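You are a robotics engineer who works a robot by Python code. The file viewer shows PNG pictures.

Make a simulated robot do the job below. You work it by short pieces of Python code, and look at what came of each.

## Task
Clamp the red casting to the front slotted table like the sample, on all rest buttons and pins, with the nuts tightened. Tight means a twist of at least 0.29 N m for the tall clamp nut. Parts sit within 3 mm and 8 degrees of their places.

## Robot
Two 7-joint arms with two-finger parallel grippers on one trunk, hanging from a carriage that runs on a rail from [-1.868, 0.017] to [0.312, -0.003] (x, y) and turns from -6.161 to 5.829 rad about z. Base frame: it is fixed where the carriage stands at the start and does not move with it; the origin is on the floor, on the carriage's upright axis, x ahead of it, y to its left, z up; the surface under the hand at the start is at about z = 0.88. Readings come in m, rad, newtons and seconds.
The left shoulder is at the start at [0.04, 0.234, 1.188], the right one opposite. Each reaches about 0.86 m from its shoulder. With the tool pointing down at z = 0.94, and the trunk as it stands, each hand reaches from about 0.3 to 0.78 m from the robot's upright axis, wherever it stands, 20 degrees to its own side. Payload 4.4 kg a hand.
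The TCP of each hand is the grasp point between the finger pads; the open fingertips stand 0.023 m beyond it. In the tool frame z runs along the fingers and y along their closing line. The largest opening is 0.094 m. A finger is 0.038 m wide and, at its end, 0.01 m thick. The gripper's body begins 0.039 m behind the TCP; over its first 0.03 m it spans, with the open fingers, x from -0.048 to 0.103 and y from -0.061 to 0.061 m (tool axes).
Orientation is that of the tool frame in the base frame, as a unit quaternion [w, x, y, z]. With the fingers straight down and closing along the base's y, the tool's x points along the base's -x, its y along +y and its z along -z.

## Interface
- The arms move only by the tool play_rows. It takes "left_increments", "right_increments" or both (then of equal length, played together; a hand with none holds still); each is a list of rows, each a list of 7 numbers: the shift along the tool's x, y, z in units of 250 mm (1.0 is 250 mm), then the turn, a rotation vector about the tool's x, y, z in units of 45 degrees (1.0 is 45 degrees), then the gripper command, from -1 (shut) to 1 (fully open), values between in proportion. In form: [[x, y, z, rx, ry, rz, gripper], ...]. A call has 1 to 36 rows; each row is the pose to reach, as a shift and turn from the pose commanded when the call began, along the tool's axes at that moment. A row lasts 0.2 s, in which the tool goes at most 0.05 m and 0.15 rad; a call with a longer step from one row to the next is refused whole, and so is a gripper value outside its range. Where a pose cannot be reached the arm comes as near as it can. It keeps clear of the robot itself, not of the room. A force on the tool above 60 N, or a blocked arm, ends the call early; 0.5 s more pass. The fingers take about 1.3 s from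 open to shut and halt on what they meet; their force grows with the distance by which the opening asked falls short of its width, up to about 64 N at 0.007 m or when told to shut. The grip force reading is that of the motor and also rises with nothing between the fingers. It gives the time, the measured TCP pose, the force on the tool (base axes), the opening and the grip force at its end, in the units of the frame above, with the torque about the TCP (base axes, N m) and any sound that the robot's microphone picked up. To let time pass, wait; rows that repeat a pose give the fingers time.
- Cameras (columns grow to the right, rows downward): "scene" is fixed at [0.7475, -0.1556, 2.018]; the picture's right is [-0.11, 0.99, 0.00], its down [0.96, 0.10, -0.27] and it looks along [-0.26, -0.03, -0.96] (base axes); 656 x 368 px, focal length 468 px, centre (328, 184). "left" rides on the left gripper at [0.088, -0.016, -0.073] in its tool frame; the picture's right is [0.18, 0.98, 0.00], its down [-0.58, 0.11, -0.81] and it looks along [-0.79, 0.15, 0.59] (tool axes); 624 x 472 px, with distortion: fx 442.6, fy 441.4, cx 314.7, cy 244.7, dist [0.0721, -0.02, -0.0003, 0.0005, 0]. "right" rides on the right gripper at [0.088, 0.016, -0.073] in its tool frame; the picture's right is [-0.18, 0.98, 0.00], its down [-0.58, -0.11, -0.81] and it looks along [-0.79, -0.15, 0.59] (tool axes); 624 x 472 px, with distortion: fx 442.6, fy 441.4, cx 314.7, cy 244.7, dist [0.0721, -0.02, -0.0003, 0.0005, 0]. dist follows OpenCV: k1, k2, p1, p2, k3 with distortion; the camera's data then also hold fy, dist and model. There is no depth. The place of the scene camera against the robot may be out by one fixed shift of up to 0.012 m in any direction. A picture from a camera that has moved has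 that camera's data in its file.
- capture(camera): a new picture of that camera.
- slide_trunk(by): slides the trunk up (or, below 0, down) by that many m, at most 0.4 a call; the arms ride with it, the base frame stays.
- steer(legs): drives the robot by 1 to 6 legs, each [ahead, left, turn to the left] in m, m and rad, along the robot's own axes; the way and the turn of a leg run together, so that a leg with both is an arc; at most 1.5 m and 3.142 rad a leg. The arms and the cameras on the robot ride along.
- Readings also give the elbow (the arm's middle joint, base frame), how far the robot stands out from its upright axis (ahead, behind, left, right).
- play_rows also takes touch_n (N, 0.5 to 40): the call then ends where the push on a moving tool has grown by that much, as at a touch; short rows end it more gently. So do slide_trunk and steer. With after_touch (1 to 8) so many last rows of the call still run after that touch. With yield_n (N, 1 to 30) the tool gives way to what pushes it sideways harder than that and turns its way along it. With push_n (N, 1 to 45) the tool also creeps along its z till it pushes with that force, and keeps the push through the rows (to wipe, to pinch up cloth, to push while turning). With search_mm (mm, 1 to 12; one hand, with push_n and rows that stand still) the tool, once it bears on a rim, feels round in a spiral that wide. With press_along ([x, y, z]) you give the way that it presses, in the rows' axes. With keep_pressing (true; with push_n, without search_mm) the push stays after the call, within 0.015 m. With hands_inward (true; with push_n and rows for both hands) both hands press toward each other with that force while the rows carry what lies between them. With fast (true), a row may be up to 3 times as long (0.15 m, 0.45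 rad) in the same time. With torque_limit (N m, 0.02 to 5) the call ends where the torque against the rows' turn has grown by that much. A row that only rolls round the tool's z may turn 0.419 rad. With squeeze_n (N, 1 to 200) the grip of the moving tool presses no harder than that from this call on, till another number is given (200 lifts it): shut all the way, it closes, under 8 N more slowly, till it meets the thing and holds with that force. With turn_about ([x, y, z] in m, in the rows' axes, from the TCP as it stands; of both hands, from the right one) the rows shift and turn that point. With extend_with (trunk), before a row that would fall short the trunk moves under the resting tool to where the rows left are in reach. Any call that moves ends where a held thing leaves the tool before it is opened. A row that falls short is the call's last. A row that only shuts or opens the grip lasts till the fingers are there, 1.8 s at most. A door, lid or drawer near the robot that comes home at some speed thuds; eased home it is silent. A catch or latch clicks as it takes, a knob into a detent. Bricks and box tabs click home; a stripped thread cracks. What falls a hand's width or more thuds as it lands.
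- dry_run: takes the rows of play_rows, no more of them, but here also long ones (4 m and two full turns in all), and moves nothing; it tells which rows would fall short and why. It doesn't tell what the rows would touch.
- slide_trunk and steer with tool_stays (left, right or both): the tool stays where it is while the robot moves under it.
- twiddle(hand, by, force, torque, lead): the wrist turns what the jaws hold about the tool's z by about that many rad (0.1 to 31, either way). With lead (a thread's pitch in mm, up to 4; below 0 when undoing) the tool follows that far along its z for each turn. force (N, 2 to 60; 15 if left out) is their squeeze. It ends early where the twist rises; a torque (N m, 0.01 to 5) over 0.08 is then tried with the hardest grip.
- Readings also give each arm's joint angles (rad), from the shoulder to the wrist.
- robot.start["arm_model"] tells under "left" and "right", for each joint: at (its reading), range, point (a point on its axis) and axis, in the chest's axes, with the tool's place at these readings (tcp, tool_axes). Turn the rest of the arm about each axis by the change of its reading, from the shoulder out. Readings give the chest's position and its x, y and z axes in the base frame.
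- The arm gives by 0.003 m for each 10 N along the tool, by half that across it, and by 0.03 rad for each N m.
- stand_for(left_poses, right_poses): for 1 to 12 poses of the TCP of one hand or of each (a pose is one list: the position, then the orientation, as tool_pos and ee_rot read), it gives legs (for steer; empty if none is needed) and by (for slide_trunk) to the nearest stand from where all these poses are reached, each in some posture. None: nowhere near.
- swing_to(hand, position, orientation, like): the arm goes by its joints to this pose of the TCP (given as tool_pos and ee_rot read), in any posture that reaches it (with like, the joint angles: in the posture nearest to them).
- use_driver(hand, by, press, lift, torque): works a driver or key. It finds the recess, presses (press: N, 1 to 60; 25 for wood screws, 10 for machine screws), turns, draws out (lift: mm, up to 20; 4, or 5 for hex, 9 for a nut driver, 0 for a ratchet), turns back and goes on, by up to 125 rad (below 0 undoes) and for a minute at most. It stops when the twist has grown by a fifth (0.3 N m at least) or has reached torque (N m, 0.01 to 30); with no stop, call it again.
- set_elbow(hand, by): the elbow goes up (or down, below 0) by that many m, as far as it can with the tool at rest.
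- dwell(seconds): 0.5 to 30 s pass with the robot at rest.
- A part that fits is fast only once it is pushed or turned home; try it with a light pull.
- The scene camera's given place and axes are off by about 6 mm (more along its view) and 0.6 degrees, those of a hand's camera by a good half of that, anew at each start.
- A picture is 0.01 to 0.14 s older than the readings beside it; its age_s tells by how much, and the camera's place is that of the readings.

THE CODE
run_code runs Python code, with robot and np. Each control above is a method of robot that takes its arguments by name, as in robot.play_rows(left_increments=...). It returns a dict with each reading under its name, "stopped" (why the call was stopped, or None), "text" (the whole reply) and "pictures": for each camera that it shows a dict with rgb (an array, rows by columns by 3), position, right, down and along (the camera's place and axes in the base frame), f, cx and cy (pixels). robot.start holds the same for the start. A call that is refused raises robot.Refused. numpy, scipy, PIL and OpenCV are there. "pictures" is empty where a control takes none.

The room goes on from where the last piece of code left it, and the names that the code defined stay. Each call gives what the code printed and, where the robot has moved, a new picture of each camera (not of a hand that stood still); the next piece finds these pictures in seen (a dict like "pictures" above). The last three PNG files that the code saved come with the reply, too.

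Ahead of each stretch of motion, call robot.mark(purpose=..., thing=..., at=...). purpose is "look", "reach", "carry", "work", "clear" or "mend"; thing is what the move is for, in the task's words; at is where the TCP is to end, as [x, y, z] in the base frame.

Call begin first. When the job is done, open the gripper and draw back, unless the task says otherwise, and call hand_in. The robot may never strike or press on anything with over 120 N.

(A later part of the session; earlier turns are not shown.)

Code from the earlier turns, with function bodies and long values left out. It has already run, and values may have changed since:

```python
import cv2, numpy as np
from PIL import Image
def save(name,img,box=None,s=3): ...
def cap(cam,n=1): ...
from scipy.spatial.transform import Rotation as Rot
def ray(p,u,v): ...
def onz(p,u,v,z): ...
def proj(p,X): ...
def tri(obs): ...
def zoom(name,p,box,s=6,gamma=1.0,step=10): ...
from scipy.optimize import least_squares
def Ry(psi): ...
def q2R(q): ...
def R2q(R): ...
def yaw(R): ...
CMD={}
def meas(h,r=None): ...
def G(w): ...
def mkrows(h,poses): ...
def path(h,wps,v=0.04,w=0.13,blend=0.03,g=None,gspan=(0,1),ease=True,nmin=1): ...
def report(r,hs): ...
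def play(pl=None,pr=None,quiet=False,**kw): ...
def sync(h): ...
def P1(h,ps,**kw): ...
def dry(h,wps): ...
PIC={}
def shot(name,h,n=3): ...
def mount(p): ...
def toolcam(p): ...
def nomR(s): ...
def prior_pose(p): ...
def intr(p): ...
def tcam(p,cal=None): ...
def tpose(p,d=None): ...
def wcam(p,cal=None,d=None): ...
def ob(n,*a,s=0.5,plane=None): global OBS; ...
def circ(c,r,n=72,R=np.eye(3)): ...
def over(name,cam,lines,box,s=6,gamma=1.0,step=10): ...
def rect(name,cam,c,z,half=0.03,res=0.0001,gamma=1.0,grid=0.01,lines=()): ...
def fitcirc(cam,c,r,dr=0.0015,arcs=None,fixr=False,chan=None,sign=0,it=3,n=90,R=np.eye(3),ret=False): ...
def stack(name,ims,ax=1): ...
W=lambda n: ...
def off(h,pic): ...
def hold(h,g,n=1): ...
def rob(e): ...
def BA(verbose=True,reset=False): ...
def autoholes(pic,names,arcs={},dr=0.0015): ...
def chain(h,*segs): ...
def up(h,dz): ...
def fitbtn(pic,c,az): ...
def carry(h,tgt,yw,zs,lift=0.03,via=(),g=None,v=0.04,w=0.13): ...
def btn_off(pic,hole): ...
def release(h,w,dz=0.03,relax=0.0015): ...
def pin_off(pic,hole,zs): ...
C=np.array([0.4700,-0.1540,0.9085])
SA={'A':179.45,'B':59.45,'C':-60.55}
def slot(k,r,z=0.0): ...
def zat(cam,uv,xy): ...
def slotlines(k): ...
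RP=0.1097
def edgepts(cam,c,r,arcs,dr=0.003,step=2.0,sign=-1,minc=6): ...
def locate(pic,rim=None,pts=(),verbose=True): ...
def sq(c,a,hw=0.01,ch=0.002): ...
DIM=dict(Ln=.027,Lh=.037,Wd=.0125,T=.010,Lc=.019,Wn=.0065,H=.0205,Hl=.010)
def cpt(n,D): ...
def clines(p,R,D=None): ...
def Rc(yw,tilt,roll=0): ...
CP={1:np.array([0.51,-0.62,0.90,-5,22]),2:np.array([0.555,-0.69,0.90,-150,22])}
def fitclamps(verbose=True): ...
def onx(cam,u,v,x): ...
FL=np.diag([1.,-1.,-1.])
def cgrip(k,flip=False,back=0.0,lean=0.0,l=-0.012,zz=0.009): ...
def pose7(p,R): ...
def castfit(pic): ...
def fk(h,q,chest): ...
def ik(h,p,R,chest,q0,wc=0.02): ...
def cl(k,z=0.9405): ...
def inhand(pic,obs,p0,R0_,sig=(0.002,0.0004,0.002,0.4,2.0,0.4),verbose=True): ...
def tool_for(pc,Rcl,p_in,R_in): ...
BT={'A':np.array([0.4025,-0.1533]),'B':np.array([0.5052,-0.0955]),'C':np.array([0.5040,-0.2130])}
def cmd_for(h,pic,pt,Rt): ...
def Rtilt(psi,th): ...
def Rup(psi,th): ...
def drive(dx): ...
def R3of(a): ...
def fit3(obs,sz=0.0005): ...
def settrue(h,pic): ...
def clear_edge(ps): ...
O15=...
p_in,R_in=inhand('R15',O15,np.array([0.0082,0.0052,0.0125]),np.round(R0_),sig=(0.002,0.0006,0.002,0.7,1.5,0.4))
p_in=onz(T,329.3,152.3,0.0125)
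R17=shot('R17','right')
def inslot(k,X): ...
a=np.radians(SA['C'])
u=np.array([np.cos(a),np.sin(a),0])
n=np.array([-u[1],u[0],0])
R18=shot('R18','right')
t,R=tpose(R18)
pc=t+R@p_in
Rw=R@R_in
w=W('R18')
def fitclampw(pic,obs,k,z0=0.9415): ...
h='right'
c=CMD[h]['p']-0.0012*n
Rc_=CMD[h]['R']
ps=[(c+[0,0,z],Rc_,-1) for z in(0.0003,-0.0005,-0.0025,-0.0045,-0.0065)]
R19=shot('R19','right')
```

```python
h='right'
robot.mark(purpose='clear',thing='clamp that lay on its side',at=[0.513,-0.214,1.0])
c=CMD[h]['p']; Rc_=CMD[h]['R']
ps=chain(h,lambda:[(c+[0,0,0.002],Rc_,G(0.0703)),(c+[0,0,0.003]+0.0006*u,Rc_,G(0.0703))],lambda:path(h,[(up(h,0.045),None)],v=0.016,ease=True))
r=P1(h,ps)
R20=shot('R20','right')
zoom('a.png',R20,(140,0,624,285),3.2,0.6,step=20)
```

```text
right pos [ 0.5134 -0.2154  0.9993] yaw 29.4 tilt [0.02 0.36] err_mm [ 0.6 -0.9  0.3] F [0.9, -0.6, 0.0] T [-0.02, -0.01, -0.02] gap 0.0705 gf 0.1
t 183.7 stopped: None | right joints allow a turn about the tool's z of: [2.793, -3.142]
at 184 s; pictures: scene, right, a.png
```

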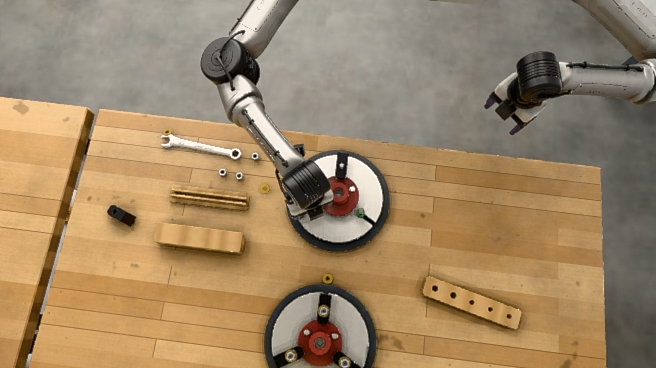

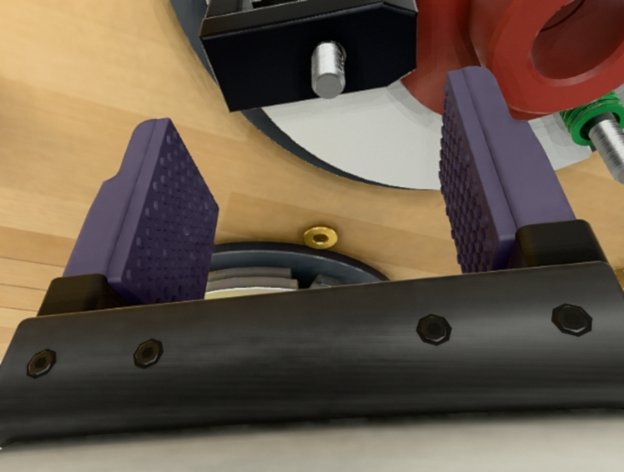

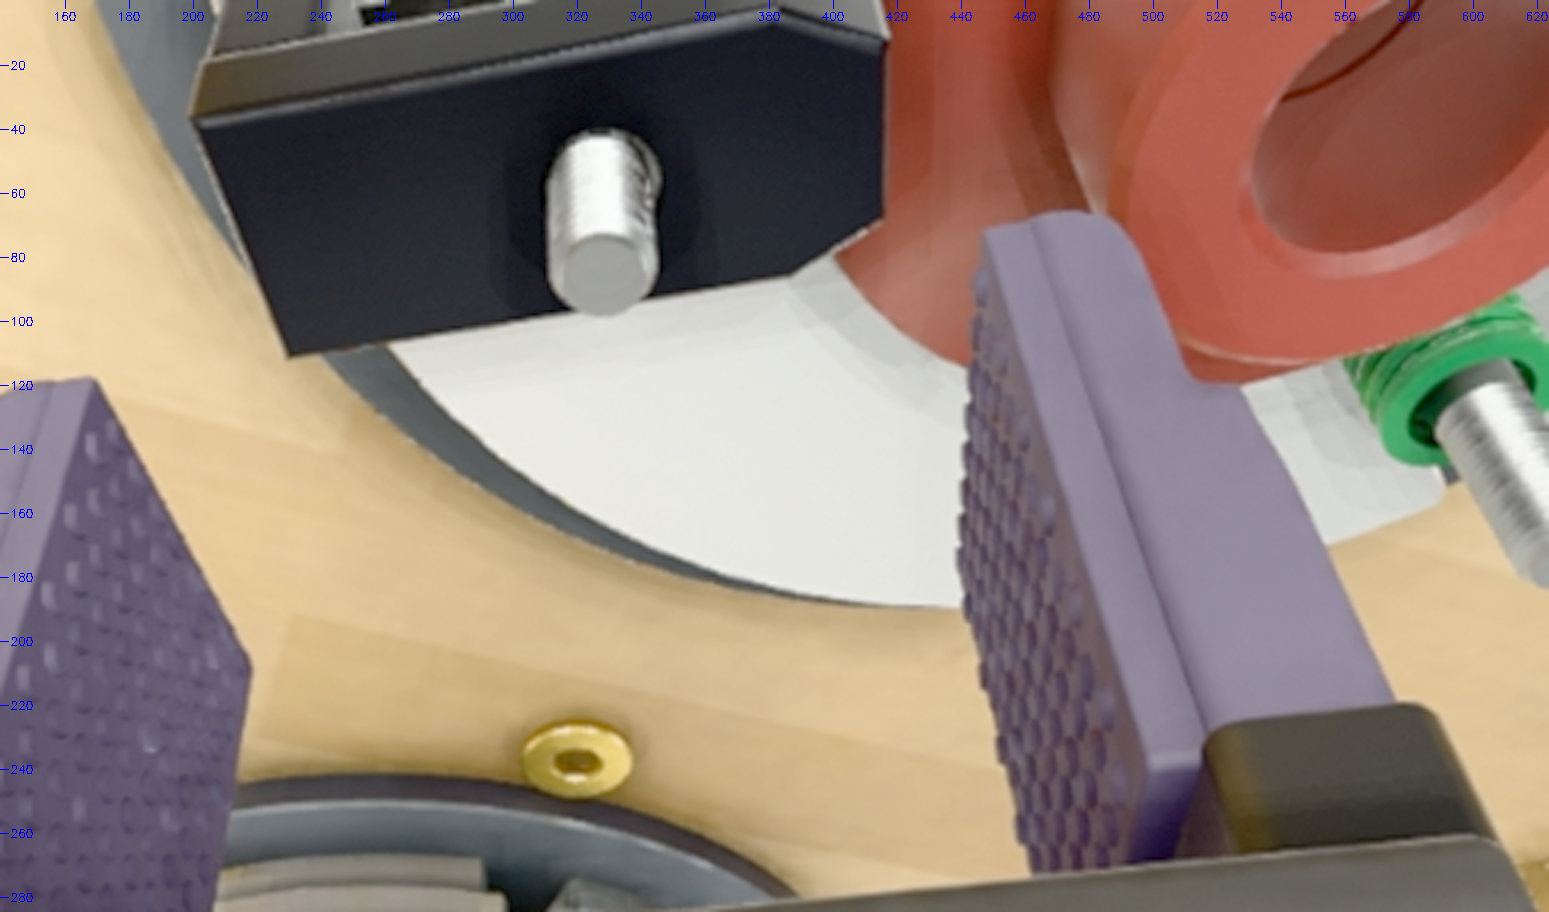

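```python
h='right'
locate('R20',[(-40,14)],[('w2',320,237,1.5)])
fitclampw('R20',[('htL',198.5,36),('htR',229.5,111.5),('ctR',387,85.5),('ntR',416,68),('ntL',417.5,11),('ctL',383,1)],'C')
BT['C']=onz(W('R20'),328.3,85.3,0.9575)[:2]; print(inslot('C',np.r_[BT['C'],0.9575]))
settrue(h,'R20')
pg,Rg=cgrip(2,1,l=-0.012,zz=0.009); print(pg,yaw(Rg))
ps=path(h,[((0.50,-0.25,1.015),33),(pg+[-0.17,0.02,0.08],Rg),(pg+[-0.17,0,0.055],Rg)],g=G(0.044),blend=0.04)
d=robot.dry_run(right_increments=mkrows(h,ps+[(pg+[-0.17,0,0],Rg,0)])); print(d['text'])
if 'every row' in d['text']:
    robot.mark(purpose='reach',thing='far clamp',at=list(pg))
    r=P1(h,ps)
    drive(0.17)
    R21=shot('R21','right')
    over('a.png',W('R21'),clines(CP[2][:3],Rc(*CP[2][3:])),(200,0,430,220),5,0.5,step=10)
```

```text
R20 d [-0.3  0.4 -0.1  0.1  0.1  0. ] n 27 rim rms mm 0.13 pts [0.1 0.1] tcp [ 0.5129 -0.2145  0.9995]
R20 C [67.3 -0.9 35.2] rot [-0.5  0.1 -0.3] res [ 0.4  0.1 -0.3 -0.2  0.3 -0.   0.  -0.1 -0.8  0.1  0.3  0.2]
[67.8 -0.3 49. ]
[ 0.5699 -0.6883  0.9156] 68.25114967875268
every row is in reach
right pos [ 0.4027 -0.6907  0.9715] yaw 68.4 tilt [ 8.88 22.55] err_mm [ 2.8 -2.4  0.9] F [-0.6, 0.1, 0.0] T [0.03, 0.01, 0.02] gap 0.0435 gf 0.0
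t 187.0 stopped: None | right joints allow a turn about the tool's z of: [4.712, -1.222]
[-0.1022  0.0007 -0.004 ] [0.0708 0.0013 0.004 ] None
left pos [0.4369 0.2006 1.0606] yaw -44.9 tilt [ 0.36 -0.03] err_mm [-4.5  0.2  0.6] F [-0.9, -0.3, -0.5] T [-0.02, -0.02, 0.04] gap 0.0707 gf 0.1
right pos [ 0.5711 -0.6902  0.9708] yaw 68.6 tilt [ 8.92 22.46] err_mm [-7.3 -6.5  0.2] F [-1.0, -0.2, -0.6] T [-0.01, -0.01, -0.02] gap 0.0435 gf 0.1
t 188.9 stopped: None |
at 189 s; pictures: scene, right, left, a.png
```

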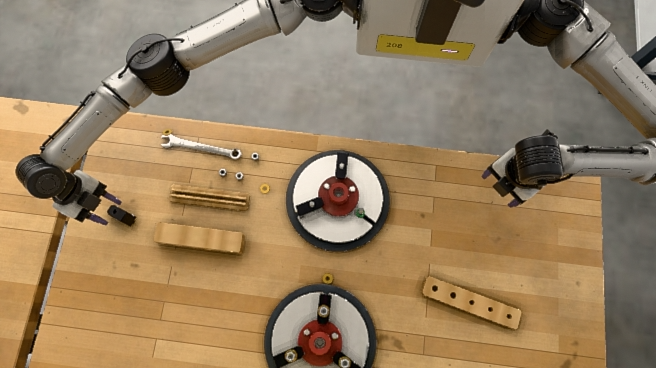

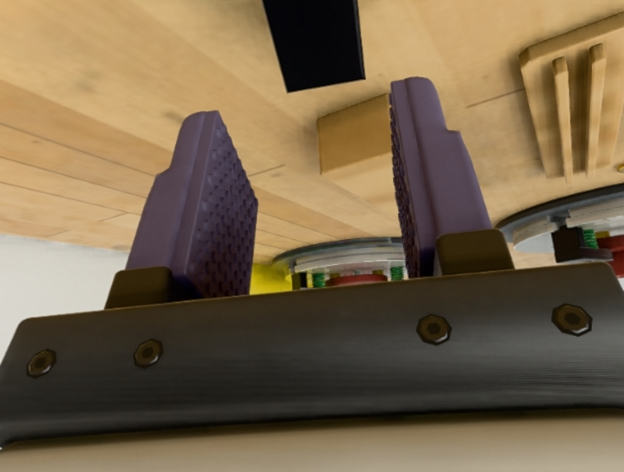

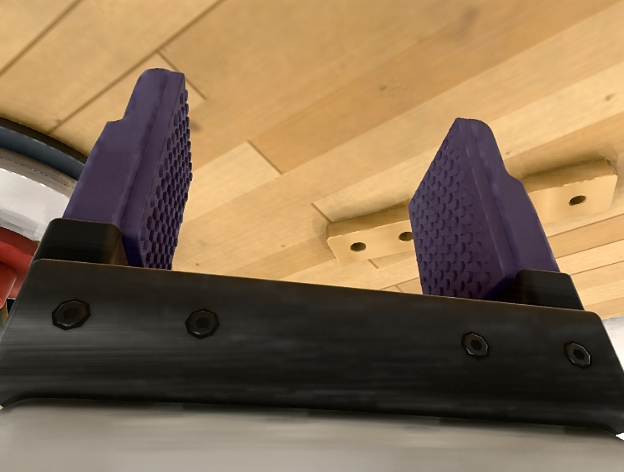

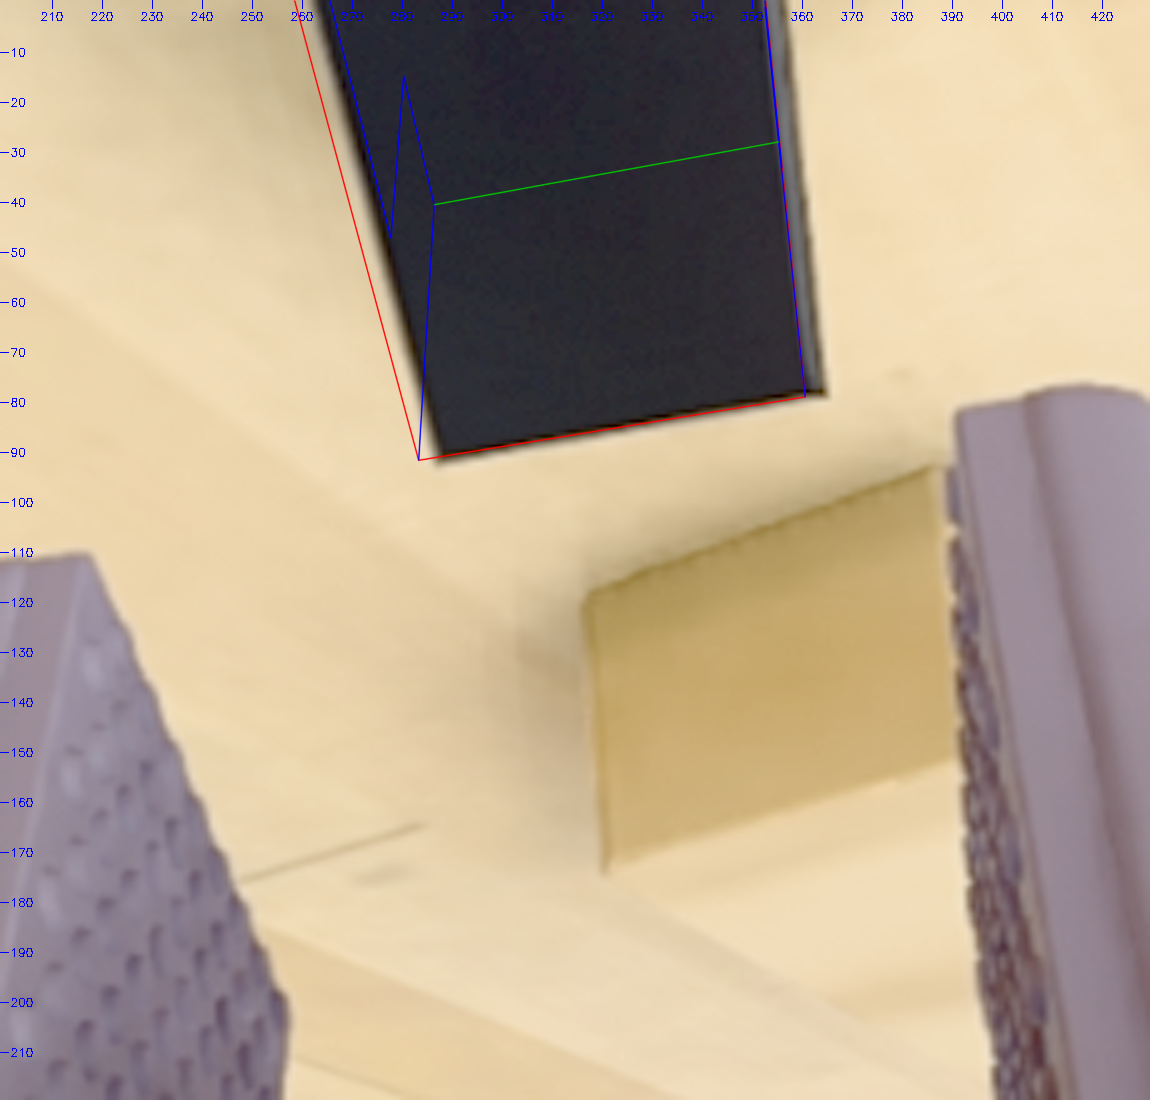

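```python
h='right'
settrue(h,'R21'); sync('left')
pg,Rg=cgrip(2,1,l=-0.012,zz=0.0115); t,R=tpose(R21)
pg=pg+R@np.array([0,0.0013,0])
r=P1(h,chain(h,lambda:path(h,[(pg+[0,0,0.03],Rg),(pg,Rg)],v=0.016,g=G(0.038),blend=0.01),lambda:hold(h,-1)),squeeze_n=50)
R22=shot('R22','right')
assert 0.026<r['right_finger_gap']<0.029
robot.mark(purpose='carry',thing='far clamp',at=list(slot('B',0.08,0.955)))
pt,Rt=tool_for(np.r_[BT['B'],0.985],Rc(SA['B']+180,0),np.array([0.012,0,0.0115]),FL); print(pt,yaw(Rt))
c=CMD[h]['p']
ps=chain(h,lambda:path(h,[(c+[0,0,0.02],None)],v=0.012,ease=False),lambda:path(h,[(c+[-0.005,0.05,0.085],Rot.from_rotvec(Rot.from_matrix(Rt@Rg.T).as_rotvec()*0.4).as_matrix()@Rg),(np.array([0.55,-0.30,1.03]),Rt),(np.r_[pt[:2]+[0.002,-0.01],1.03],Rt),(pt,Rt)],blend=0.04))
d=robot.dry_run(right_increments=mkrows(h,ps+[(pt-[0,0,0.046],Rt,-1)])); print(d['text'],len(ps))
if 'every row' in d['text']:
    r=P1(h,ps)
    R23=shot('R23','right')
    print({a:np.round(proj(W('R23'),C+RP*np.array([np.cos(np.radians(a)),np.sin(np.radians(a)),0]))).tolist() for a in range(-10,130,10)})
    over('a.png',W('R23'),[circ(C,RP,200)[:70],circ(np.r_[BT['B'],0.9575],0.0039),slotlines('B')[0]],(0,0,624,290),2.5,0.7,step=20)
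    stack('b.png',[zoom(None,R22,(220,30,420,290),4,0.5),zoom(None,R23,(220,30,420,290),4,0.5)])
```

```text
right pos [ 0.5685 -0.6894  0.9176] yaw 68.4 tilt [ 8.95 22.44] err_mm [ 0.2 -0.6 -0.2] F [-0.3, -0.6, -0.5] T [0.05, -0.04, -0.02] gap 0.0273 gf 50.1
t 191.4 stopped: None | right joints allow a turn about the tool's z of: [4.712, -1.222]
[ 0.5113 -0.0852  0.9965] 59.45000000000002
every row is in reach 20
right pos [ 0.511  -0.0853  0.9969] yaw 59.7 tilt [0. 0.] err_mm [-0.3 -0.1  0.4] F [-0.2, 0.1, -2.5] T [-0.02, -0.02, 0.05] gap 0.0274 gf 48.8
t 196.0 stopped: None | right joints allow a turn about the tool's z of: [2.618, -3.316]
{-10: [-24.0, -42.0], 0: [38.0, 9.0], 10: [93.0, 47.0], 20: [145.0, 74.0], 30: [193.0, 91.0], 40: [240.0, 101.0], 50: [284.0, 104.0], 60: [328.0, 100.0], 70: [373.0, 89.0], 80: [418.0, 71.0], 90: [465.0, 43.0], 100: [515.0, 4.0], 110: [568.0, -49.0], 120: [626.0, -120.0]}
at 196 s; pictures: scene, right, a.png, b.png
```

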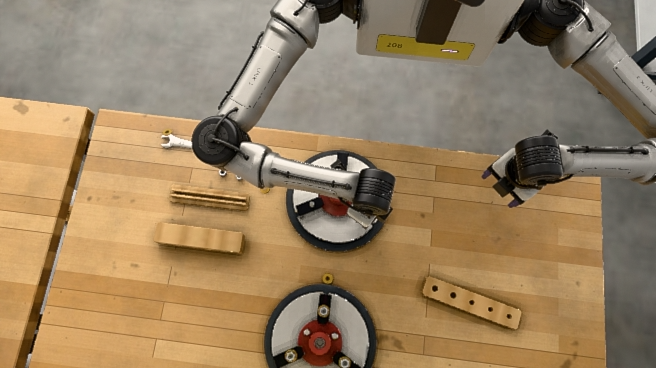

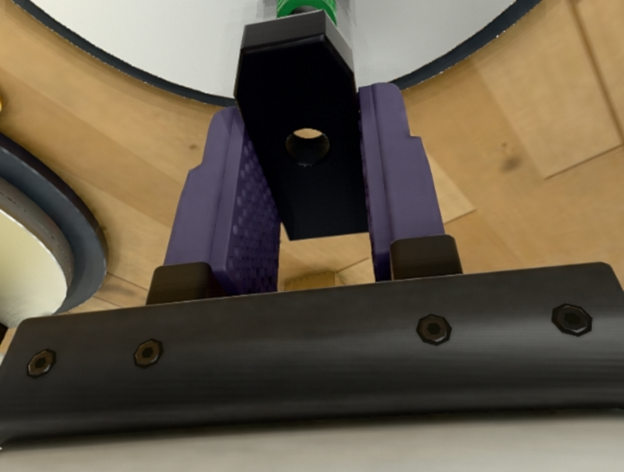

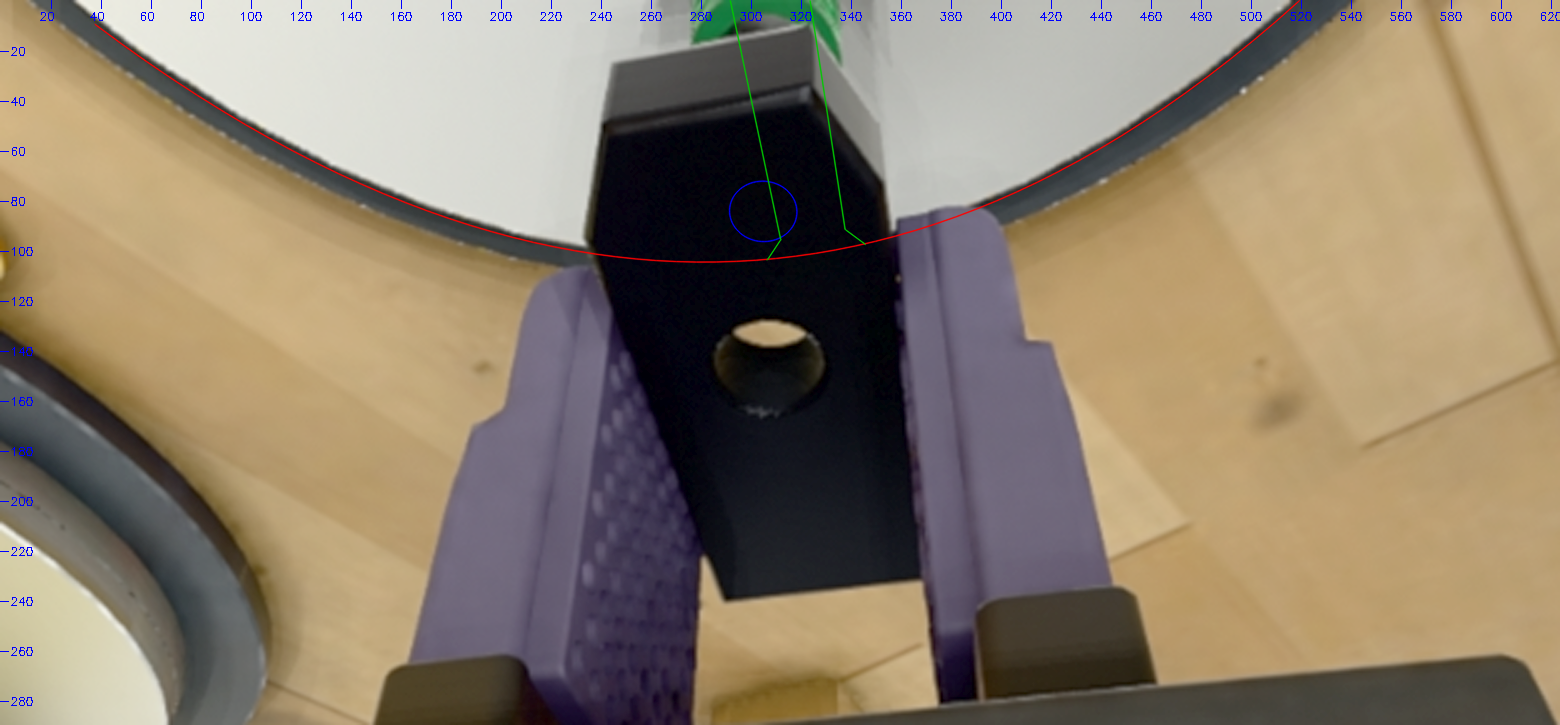

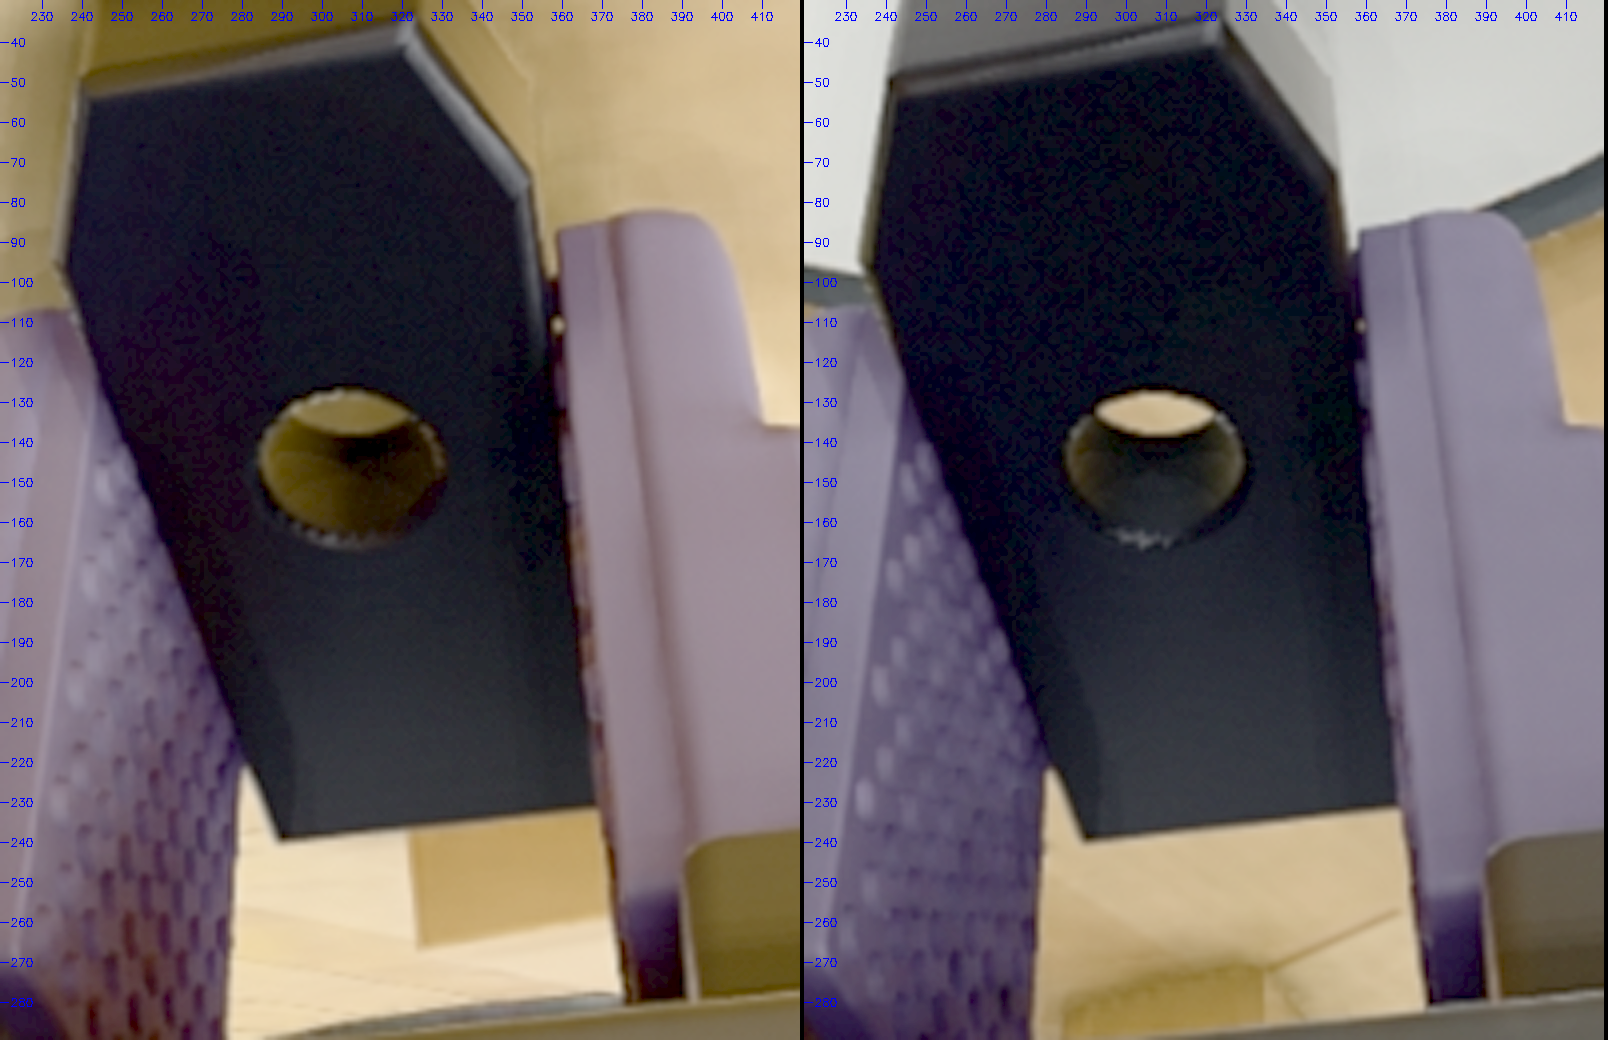

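```python
import inspect
h='right'
E=locate('R23',[(2,36),(77,98)],[('sp3',193,146.5,1.5)])
obs=[('ntL',240.5,50),('ntR',323,34.5),('ctL',233.5,96),('ctR',353,73),('htL',289,240),('nbL',244,25),('nbR',324,10),('oL',307.5,146)]
p_in,R_in=inhand('R23',obs,np.array([0.012,0,0.0115]),FL)
t,R=tpose(PIC['R23']); print(t, off(h,'R23'))
pc=t+R@p_in; print('clamp hole now',pc, 'bolt',BT['B'])
w=W('R23')
over('o.png',w,clines(pc,R@R_in)+[circ(np.r_[BT['B'],0.9575],0.004),circ(C,RP)],(100,0,520,330),s=3,step=20)
```

```text
R23 d [ 0.4  0.5  0.7  0.  -0.1 -0. ] n 28 rim rms mm 0.08 pts [-0.1 -0.3] tcp [ 0.5111 -0.0843  0.9967]
inhand [0.0118 0.0002 0.0121] rot [ 0.11 -1.16 -0.11] res [-0.4  0.8  0.8  0.8  0.2 -1.4 -0.7  0.5  0.2  0.3  0.4 -0.5 -0.3 -0.7 -0.3  0. ]
[ 0.5111 -0.0843  0.9967] [ 0.0002 -0.0008 -0.0002]
clamp hole now [ 0.505  -0.0944  0.9846] bolt [ 0.5052 -0.0955]
at 196 s; pictures: o.png
```

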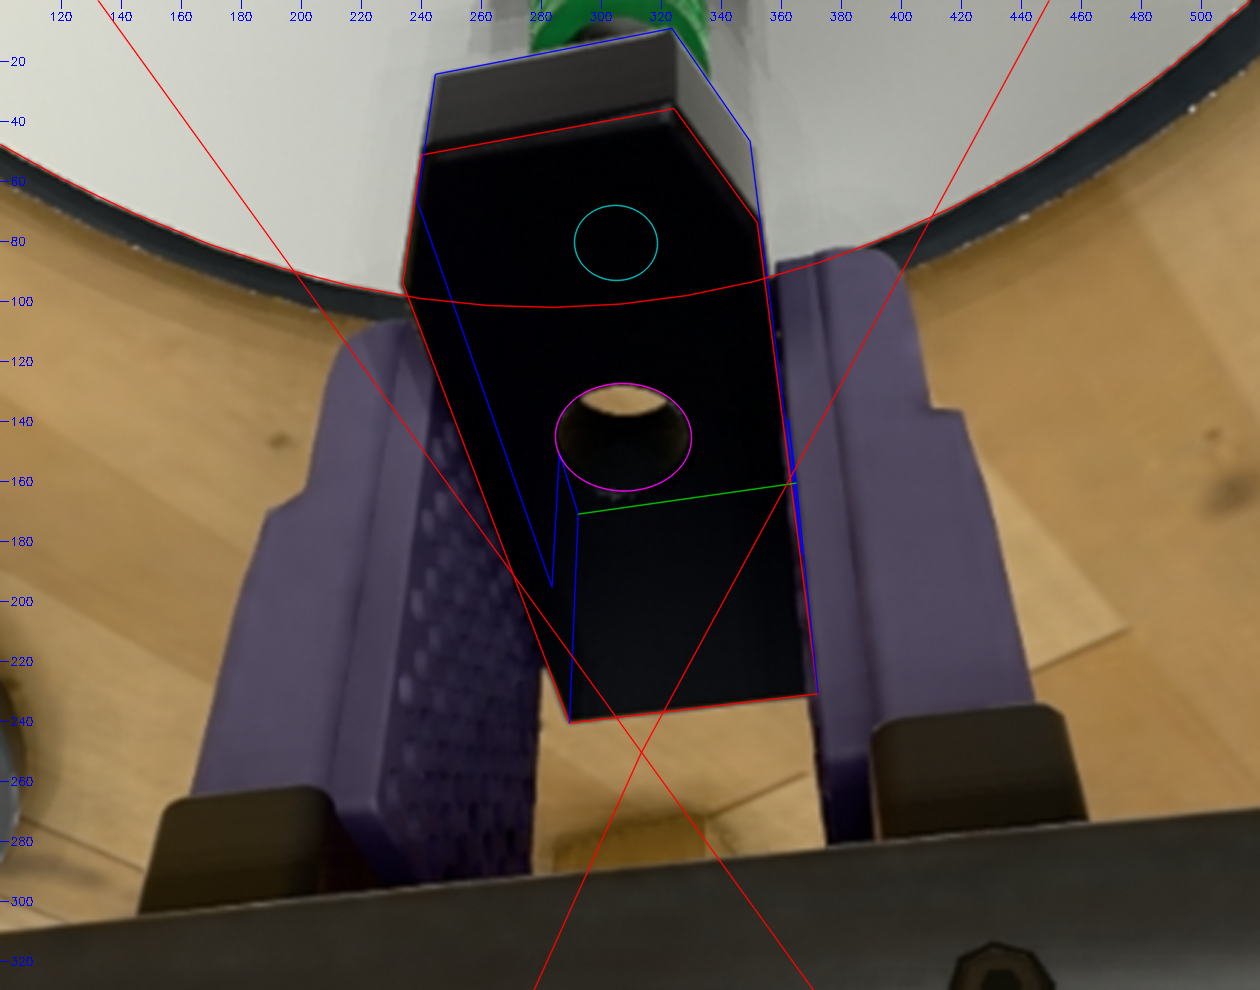

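```python
h='right'
p_in2=np.array([0.0109,0.0,0.0131])
Rcl=Rc(SA['B']+180,0)
w1_=cmd_for(h,'R23',*tool_for(np.r_[BT['B'],0.9755],Rcl,p_in2,R_in))
w2_=cmd_for(h,'R23',*tool_for(np.r_[BT['B'],0.938],Rcl,p_in2,R_in))
print(w1_[0],w2_[0])
robot.mark(purpose='carry',thing='far clamp',at=[float(x) for x in w2_[0]])
ps=path(h,[w1_,w2_],v=0.005,ease=False,blend=0.004)
r=P1(h,ps,touch_n=7)
print(r['text'])
shot('R24','right')
```

```text
[ 0.5111 -0.0867  0.9881] [ 0.5111 -0.0867  0.9506]
right pos [ 0.51   -0.0877  0.9542] yaw 59.3 tilt [-0.87 -1.02] err_mm [-1.1 -1.   3.6] F [-0.6, 0.2, -1.5] T [0.01, 0.04, -0.01] gap 0.0274 gf 49.4
t 198.8 stopped: stopped in row 10 (right hand): the force on the tool changed by as much as was asked; the commanded pose now lies on the row's line, as far along as the tool got | right joints allow a turn about the tool's z of: [2.618, -3.316] / stopped in row 10 (right hand): the force on the tool changed by as much as was asked; the commanded pose now lies on the row's line, as far along as the tool got
time: 198.8
left_tool_pos: [0.437, 0.199, 1.061]
left_ee_rot: [0.003, 0.382, 0.924, 0.001]
left_contact_force: [-0.4, 0.9, -0.5]
left_wrist_torque: [0.02, 0.0, -0.02]
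left_finger_gap: 0.0707
left_grip_force: 0.0
left_joint angles: [1.421, 0.915, -1.302, 2.346, 1.604, -1.742, 0.637]
left_elbow: [0.3559, 0.5126, 1.165]
right_tool_pos: [0.51, -0.0877, 0.9542]
right_ee_rot: [-0.011, -0.495, 0.869, -0.004]
right_contact_force: [-0.6, 0.2, -1.5]
right_wrist_torque: [0.01, 0.04, -0.01]
right_finger_gap: 0.0274
right_grip_force: 49.4
right_joint angles: [1.262, 0.538, -1.428, 1.977, 1.33, -1.677, 0.379]
right_elbow: [0.432, -0.3986, 1.0948]
right joints allow a turn about the tool's z of: [2.618, -3.316]
trunk travel left (down, up): [-0.332, 0.438]
robot x, y, heading: [0.0712, 0.0012, 0.004]
stands out: [0.499, 0.094, 0.586, 0.467]
chest position: [0.0689, 0.0, 1.1941]
chest axes: [[1.0, 0.0015, -0.0002], [-0.0015, 1.0, 0.0], [0.0002, 0.0, 1.0]]
stopped in row 10 (right hand): the force on the tool changed by as much as was asked; the commanded pose now lies on the row's line, as far along as the tool got
at 199 s; pictures: scene, right
```

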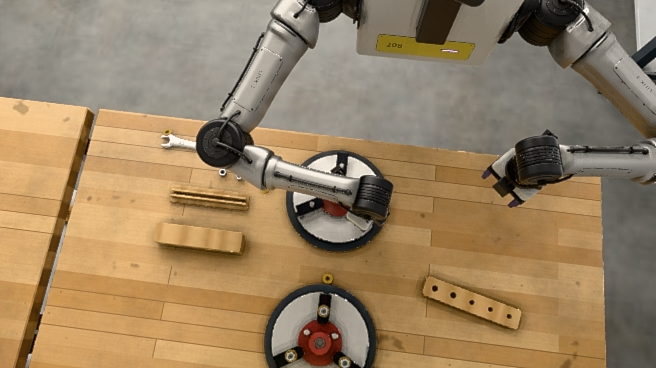

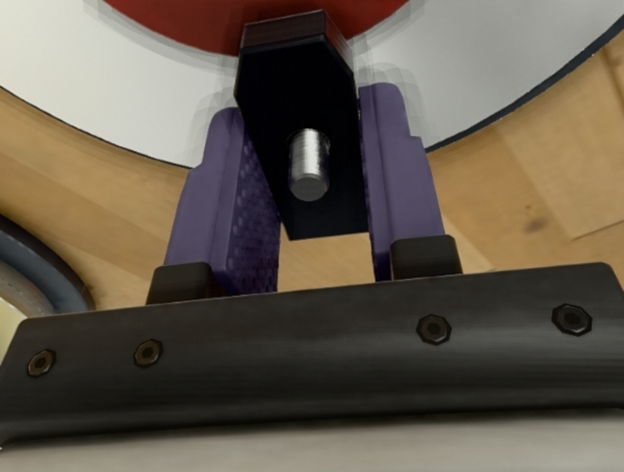

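```python
E=locate('R24',[(5,40),(75,105)])
t,R=tpose(PIC['R24']); pc=t+R@p_in2; print(inslot('B',pc), (R@R_in)[2])
w=W('R24')
over('o.png',w,clines(t+R@p_in,R@R_in)+[circ(np.r_[BT['B'],0.9575],0.004),circ(C,RP),circ(np.r_[C[:2],0.9285],0.05)],(100,0,520,330),s=3,step=20,gamma=0.7)
```

```text
R24 d [ 0.6  0.7  1.6 -0.  -0.1  0. ] n 27 rim rms mm 0.10 pts [] tcp [ 0.5108 -0.086   0.9552]
[68.1 -0.5 33.9] [ 0.0028 -0.0004  1.    ]
code12:10: RuntimeWarning: invalid value encountered in cast
  else: cv2.polylines(im,[np.round(uv*16).astype(np.int32)],False,cols[i%5],1,cv2.LINE_AA,4)
at 199 s; pictures: o.png
```

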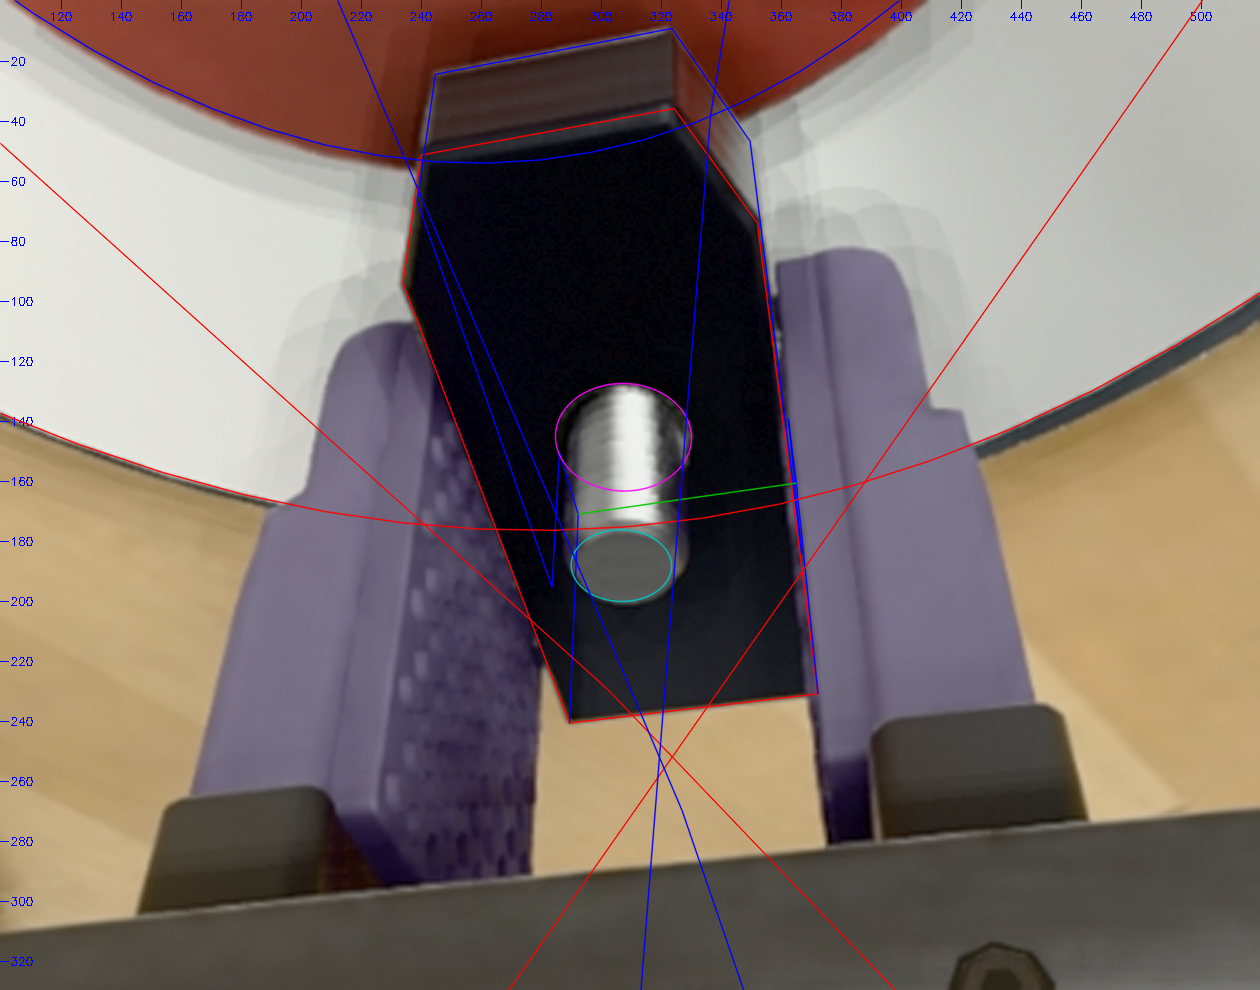

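```python
h='right'
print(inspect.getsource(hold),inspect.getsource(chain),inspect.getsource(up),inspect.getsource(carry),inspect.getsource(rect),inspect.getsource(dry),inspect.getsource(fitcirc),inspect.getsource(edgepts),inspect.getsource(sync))
p=CMD[h]['p']
robot.mark(purpose='clear',thing='far clamp',at=[float(p[0]),float(p[1]),float(p[2]+0.045)])
r=P1(h,hold(h,G(0.042)))
r=P1(h,path(h,[(CMD[h]['p']+[0,0,0.045],None)],v=0.025))
shot('R25','right')
```

```text
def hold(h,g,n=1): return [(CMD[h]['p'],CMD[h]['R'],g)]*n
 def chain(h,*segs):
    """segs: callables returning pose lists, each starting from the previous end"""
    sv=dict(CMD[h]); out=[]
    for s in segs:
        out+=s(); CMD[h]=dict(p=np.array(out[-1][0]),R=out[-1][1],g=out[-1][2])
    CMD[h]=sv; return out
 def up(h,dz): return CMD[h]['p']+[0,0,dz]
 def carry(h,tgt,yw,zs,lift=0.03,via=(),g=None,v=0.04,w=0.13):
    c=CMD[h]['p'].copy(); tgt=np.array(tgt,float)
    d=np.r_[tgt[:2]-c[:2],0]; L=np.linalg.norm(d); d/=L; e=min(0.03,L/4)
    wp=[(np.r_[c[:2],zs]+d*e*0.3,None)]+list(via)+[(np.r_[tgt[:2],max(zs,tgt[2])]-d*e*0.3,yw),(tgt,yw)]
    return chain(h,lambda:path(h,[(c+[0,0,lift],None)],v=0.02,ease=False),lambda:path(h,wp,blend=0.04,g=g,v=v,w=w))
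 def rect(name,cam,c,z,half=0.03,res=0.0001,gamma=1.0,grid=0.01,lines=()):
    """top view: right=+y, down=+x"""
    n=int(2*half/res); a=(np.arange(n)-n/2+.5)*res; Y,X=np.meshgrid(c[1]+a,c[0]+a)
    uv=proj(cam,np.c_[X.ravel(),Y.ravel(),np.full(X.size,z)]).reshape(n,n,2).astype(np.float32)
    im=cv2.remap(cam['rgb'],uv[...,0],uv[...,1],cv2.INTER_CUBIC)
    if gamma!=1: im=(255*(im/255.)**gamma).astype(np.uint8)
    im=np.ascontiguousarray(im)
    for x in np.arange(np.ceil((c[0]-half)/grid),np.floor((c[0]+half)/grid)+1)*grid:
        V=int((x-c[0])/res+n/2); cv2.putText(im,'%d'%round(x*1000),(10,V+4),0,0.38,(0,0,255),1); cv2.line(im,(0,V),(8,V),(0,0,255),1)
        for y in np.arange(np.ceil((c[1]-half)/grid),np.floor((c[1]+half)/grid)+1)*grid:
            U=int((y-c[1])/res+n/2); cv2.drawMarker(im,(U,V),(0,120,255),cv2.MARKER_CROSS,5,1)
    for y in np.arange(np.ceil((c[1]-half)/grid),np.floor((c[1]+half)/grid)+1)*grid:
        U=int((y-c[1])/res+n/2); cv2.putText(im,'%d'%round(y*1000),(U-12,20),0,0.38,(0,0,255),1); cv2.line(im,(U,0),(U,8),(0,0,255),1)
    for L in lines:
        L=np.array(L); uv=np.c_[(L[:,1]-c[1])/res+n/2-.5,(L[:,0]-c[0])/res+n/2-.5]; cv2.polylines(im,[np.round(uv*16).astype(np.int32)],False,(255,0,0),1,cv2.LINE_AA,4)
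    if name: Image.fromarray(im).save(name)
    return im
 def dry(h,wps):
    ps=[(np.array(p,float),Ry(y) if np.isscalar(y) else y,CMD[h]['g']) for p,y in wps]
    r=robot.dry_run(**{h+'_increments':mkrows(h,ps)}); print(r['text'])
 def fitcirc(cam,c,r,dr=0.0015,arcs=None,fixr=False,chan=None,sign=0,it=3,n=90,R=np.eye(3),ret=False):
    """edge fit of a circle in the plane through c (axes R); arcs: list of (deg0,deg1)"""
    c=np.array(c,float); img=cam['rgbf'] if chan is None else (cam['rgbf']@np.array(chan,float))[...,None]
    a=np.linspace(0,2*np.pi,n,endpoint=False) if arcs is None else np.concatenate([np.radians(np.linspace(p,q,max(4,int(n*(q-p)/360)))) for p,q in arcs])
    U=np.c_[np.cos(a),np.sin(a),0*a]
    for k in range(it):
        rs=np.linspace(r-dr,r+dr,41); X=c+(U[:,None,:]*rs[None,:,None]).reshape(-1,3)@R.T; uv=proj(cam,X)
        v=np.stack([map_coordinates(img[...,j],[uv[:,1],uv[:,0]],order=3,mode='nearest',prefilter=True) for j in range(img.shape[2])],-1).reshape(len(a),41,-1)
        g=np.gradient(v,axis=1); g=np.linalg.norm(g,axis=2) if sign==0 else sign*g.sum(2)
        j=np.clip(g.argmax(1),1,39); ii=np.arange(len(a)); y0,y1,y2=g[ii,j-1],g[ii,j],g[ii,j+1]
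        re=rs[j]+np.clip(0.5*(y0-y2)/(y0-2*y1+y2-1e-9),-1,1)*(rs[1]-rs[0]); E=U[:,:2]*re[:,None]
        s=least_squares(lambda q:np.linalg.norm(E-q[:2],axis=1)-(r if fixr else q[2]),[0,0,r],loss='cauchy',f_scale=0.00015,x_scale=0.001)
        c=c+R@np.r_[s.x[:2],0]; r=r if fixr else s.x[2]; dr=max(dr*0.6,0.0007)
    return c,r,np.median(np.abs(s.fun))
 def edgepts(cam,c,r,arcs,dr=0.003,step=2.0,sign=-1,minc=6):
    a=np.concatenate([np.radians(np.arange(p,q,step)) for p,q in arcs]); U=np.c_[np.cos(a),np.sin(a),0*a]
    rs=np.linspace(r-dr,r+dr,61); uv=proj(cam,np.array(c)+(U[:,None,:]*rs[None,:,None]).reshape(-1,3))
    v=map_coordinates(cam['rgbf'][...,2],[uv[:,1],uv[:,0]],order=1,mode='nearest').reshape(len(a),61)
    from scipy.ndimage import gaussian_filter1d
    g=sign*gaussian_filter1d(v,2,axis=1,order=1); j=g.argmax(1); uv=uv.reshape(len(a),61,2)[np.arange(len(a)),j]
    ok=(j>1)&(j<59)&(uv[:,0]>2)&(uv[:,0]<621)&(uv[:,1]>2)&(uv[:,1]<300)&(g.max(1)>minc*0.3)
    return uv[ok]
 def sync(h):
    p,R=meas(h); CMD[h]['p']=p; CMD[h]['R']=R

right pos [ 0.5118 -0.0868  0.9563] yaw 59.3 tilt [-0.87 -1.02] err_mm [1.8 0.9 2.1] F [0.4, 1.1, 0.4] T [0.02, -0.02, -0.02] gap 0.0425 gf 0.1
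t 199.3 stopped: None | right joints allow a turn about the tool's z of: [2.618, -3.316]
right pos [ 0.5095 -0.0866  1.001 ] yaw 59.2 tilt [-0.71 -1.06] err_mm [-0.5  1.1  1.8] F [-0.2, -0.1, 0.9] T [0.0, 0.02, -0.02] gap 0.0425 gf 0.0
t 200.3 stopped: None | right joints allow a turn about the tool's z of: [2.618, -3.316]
at 200 s; pictures: scene, right
```

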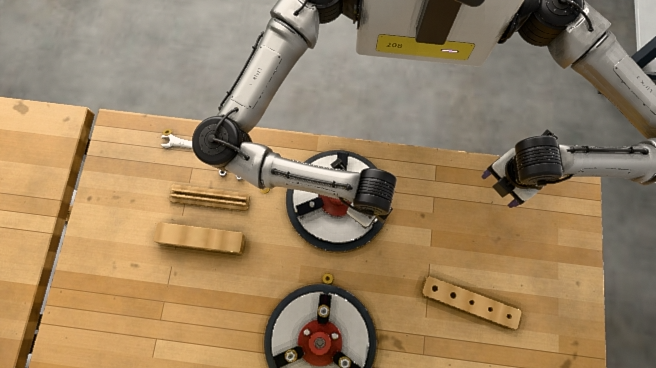

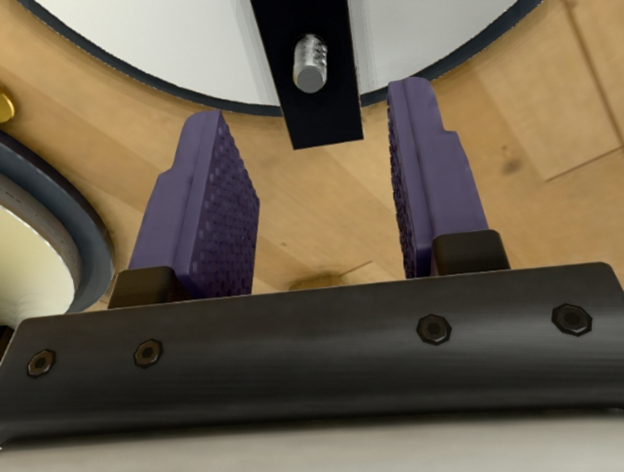

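```python
E=locate('R25',[(0,25),(78,98)])
w=W('R25')
a=zoom(None,PIC['R25'],(240,0,400,165),s=6,gamma=0.7)
# finger outline on its inner plane, from the left hand's picture
shot('L42','left')
T=tcam(PIC['L42'])
def fing(T,img,y):
    res=0.0001; xs=np.arange(-0.03,0.03,res); zs=np.arange(-0.02,0.035,res)
    X,Z=np.meshgrid(xs,zs); uv=proj(T,np.c_[X.ravel(),np.full(X.size,y),Z.ravel()]).reshape(len(zs),len(xs),2).astype(np.float32)
    im=np.ascontiguousarray(cv2.remap(img,uv[...,0],uv[...,1],cv2.INTER_CUBIC))
    for x in np.arange(-0.03,0.03,0.005):
        for z in np.arange(-0.02,0.035,0.005): cv2.drawMarker(im,(int((x+0.03)/res),int((z+0.02)/res)),(255,0,0) if abs(x)<1e-6 or abs(z)<1e-6 else (0,120,255),cv2.MARKER_CROSS,5,1)
    return im
b=fing(T,PIC['L42']['rgb'],0.03535)
Image.fromarray(a).save('a.png'); Image.fromarray(b).save('b.png')
c_,r_,e_=fitcirc(w,np.r_[BT['B'],0.9575],0.0039,dr=0.001); print(c_,r_,e_)
```

```text
R25 d [ 1.1  0.1  0.7 -0.1 -0.3  0.2] n 23 rim rms mm 0.08 pts [] tcp [ 0.5102 -0.0864  1.0012]
[ 0.5047 -0.0953  0.9575] 0.004069588667469845 8.14594171102685e-05
at 200 s; pictures: a.png, b.png
```

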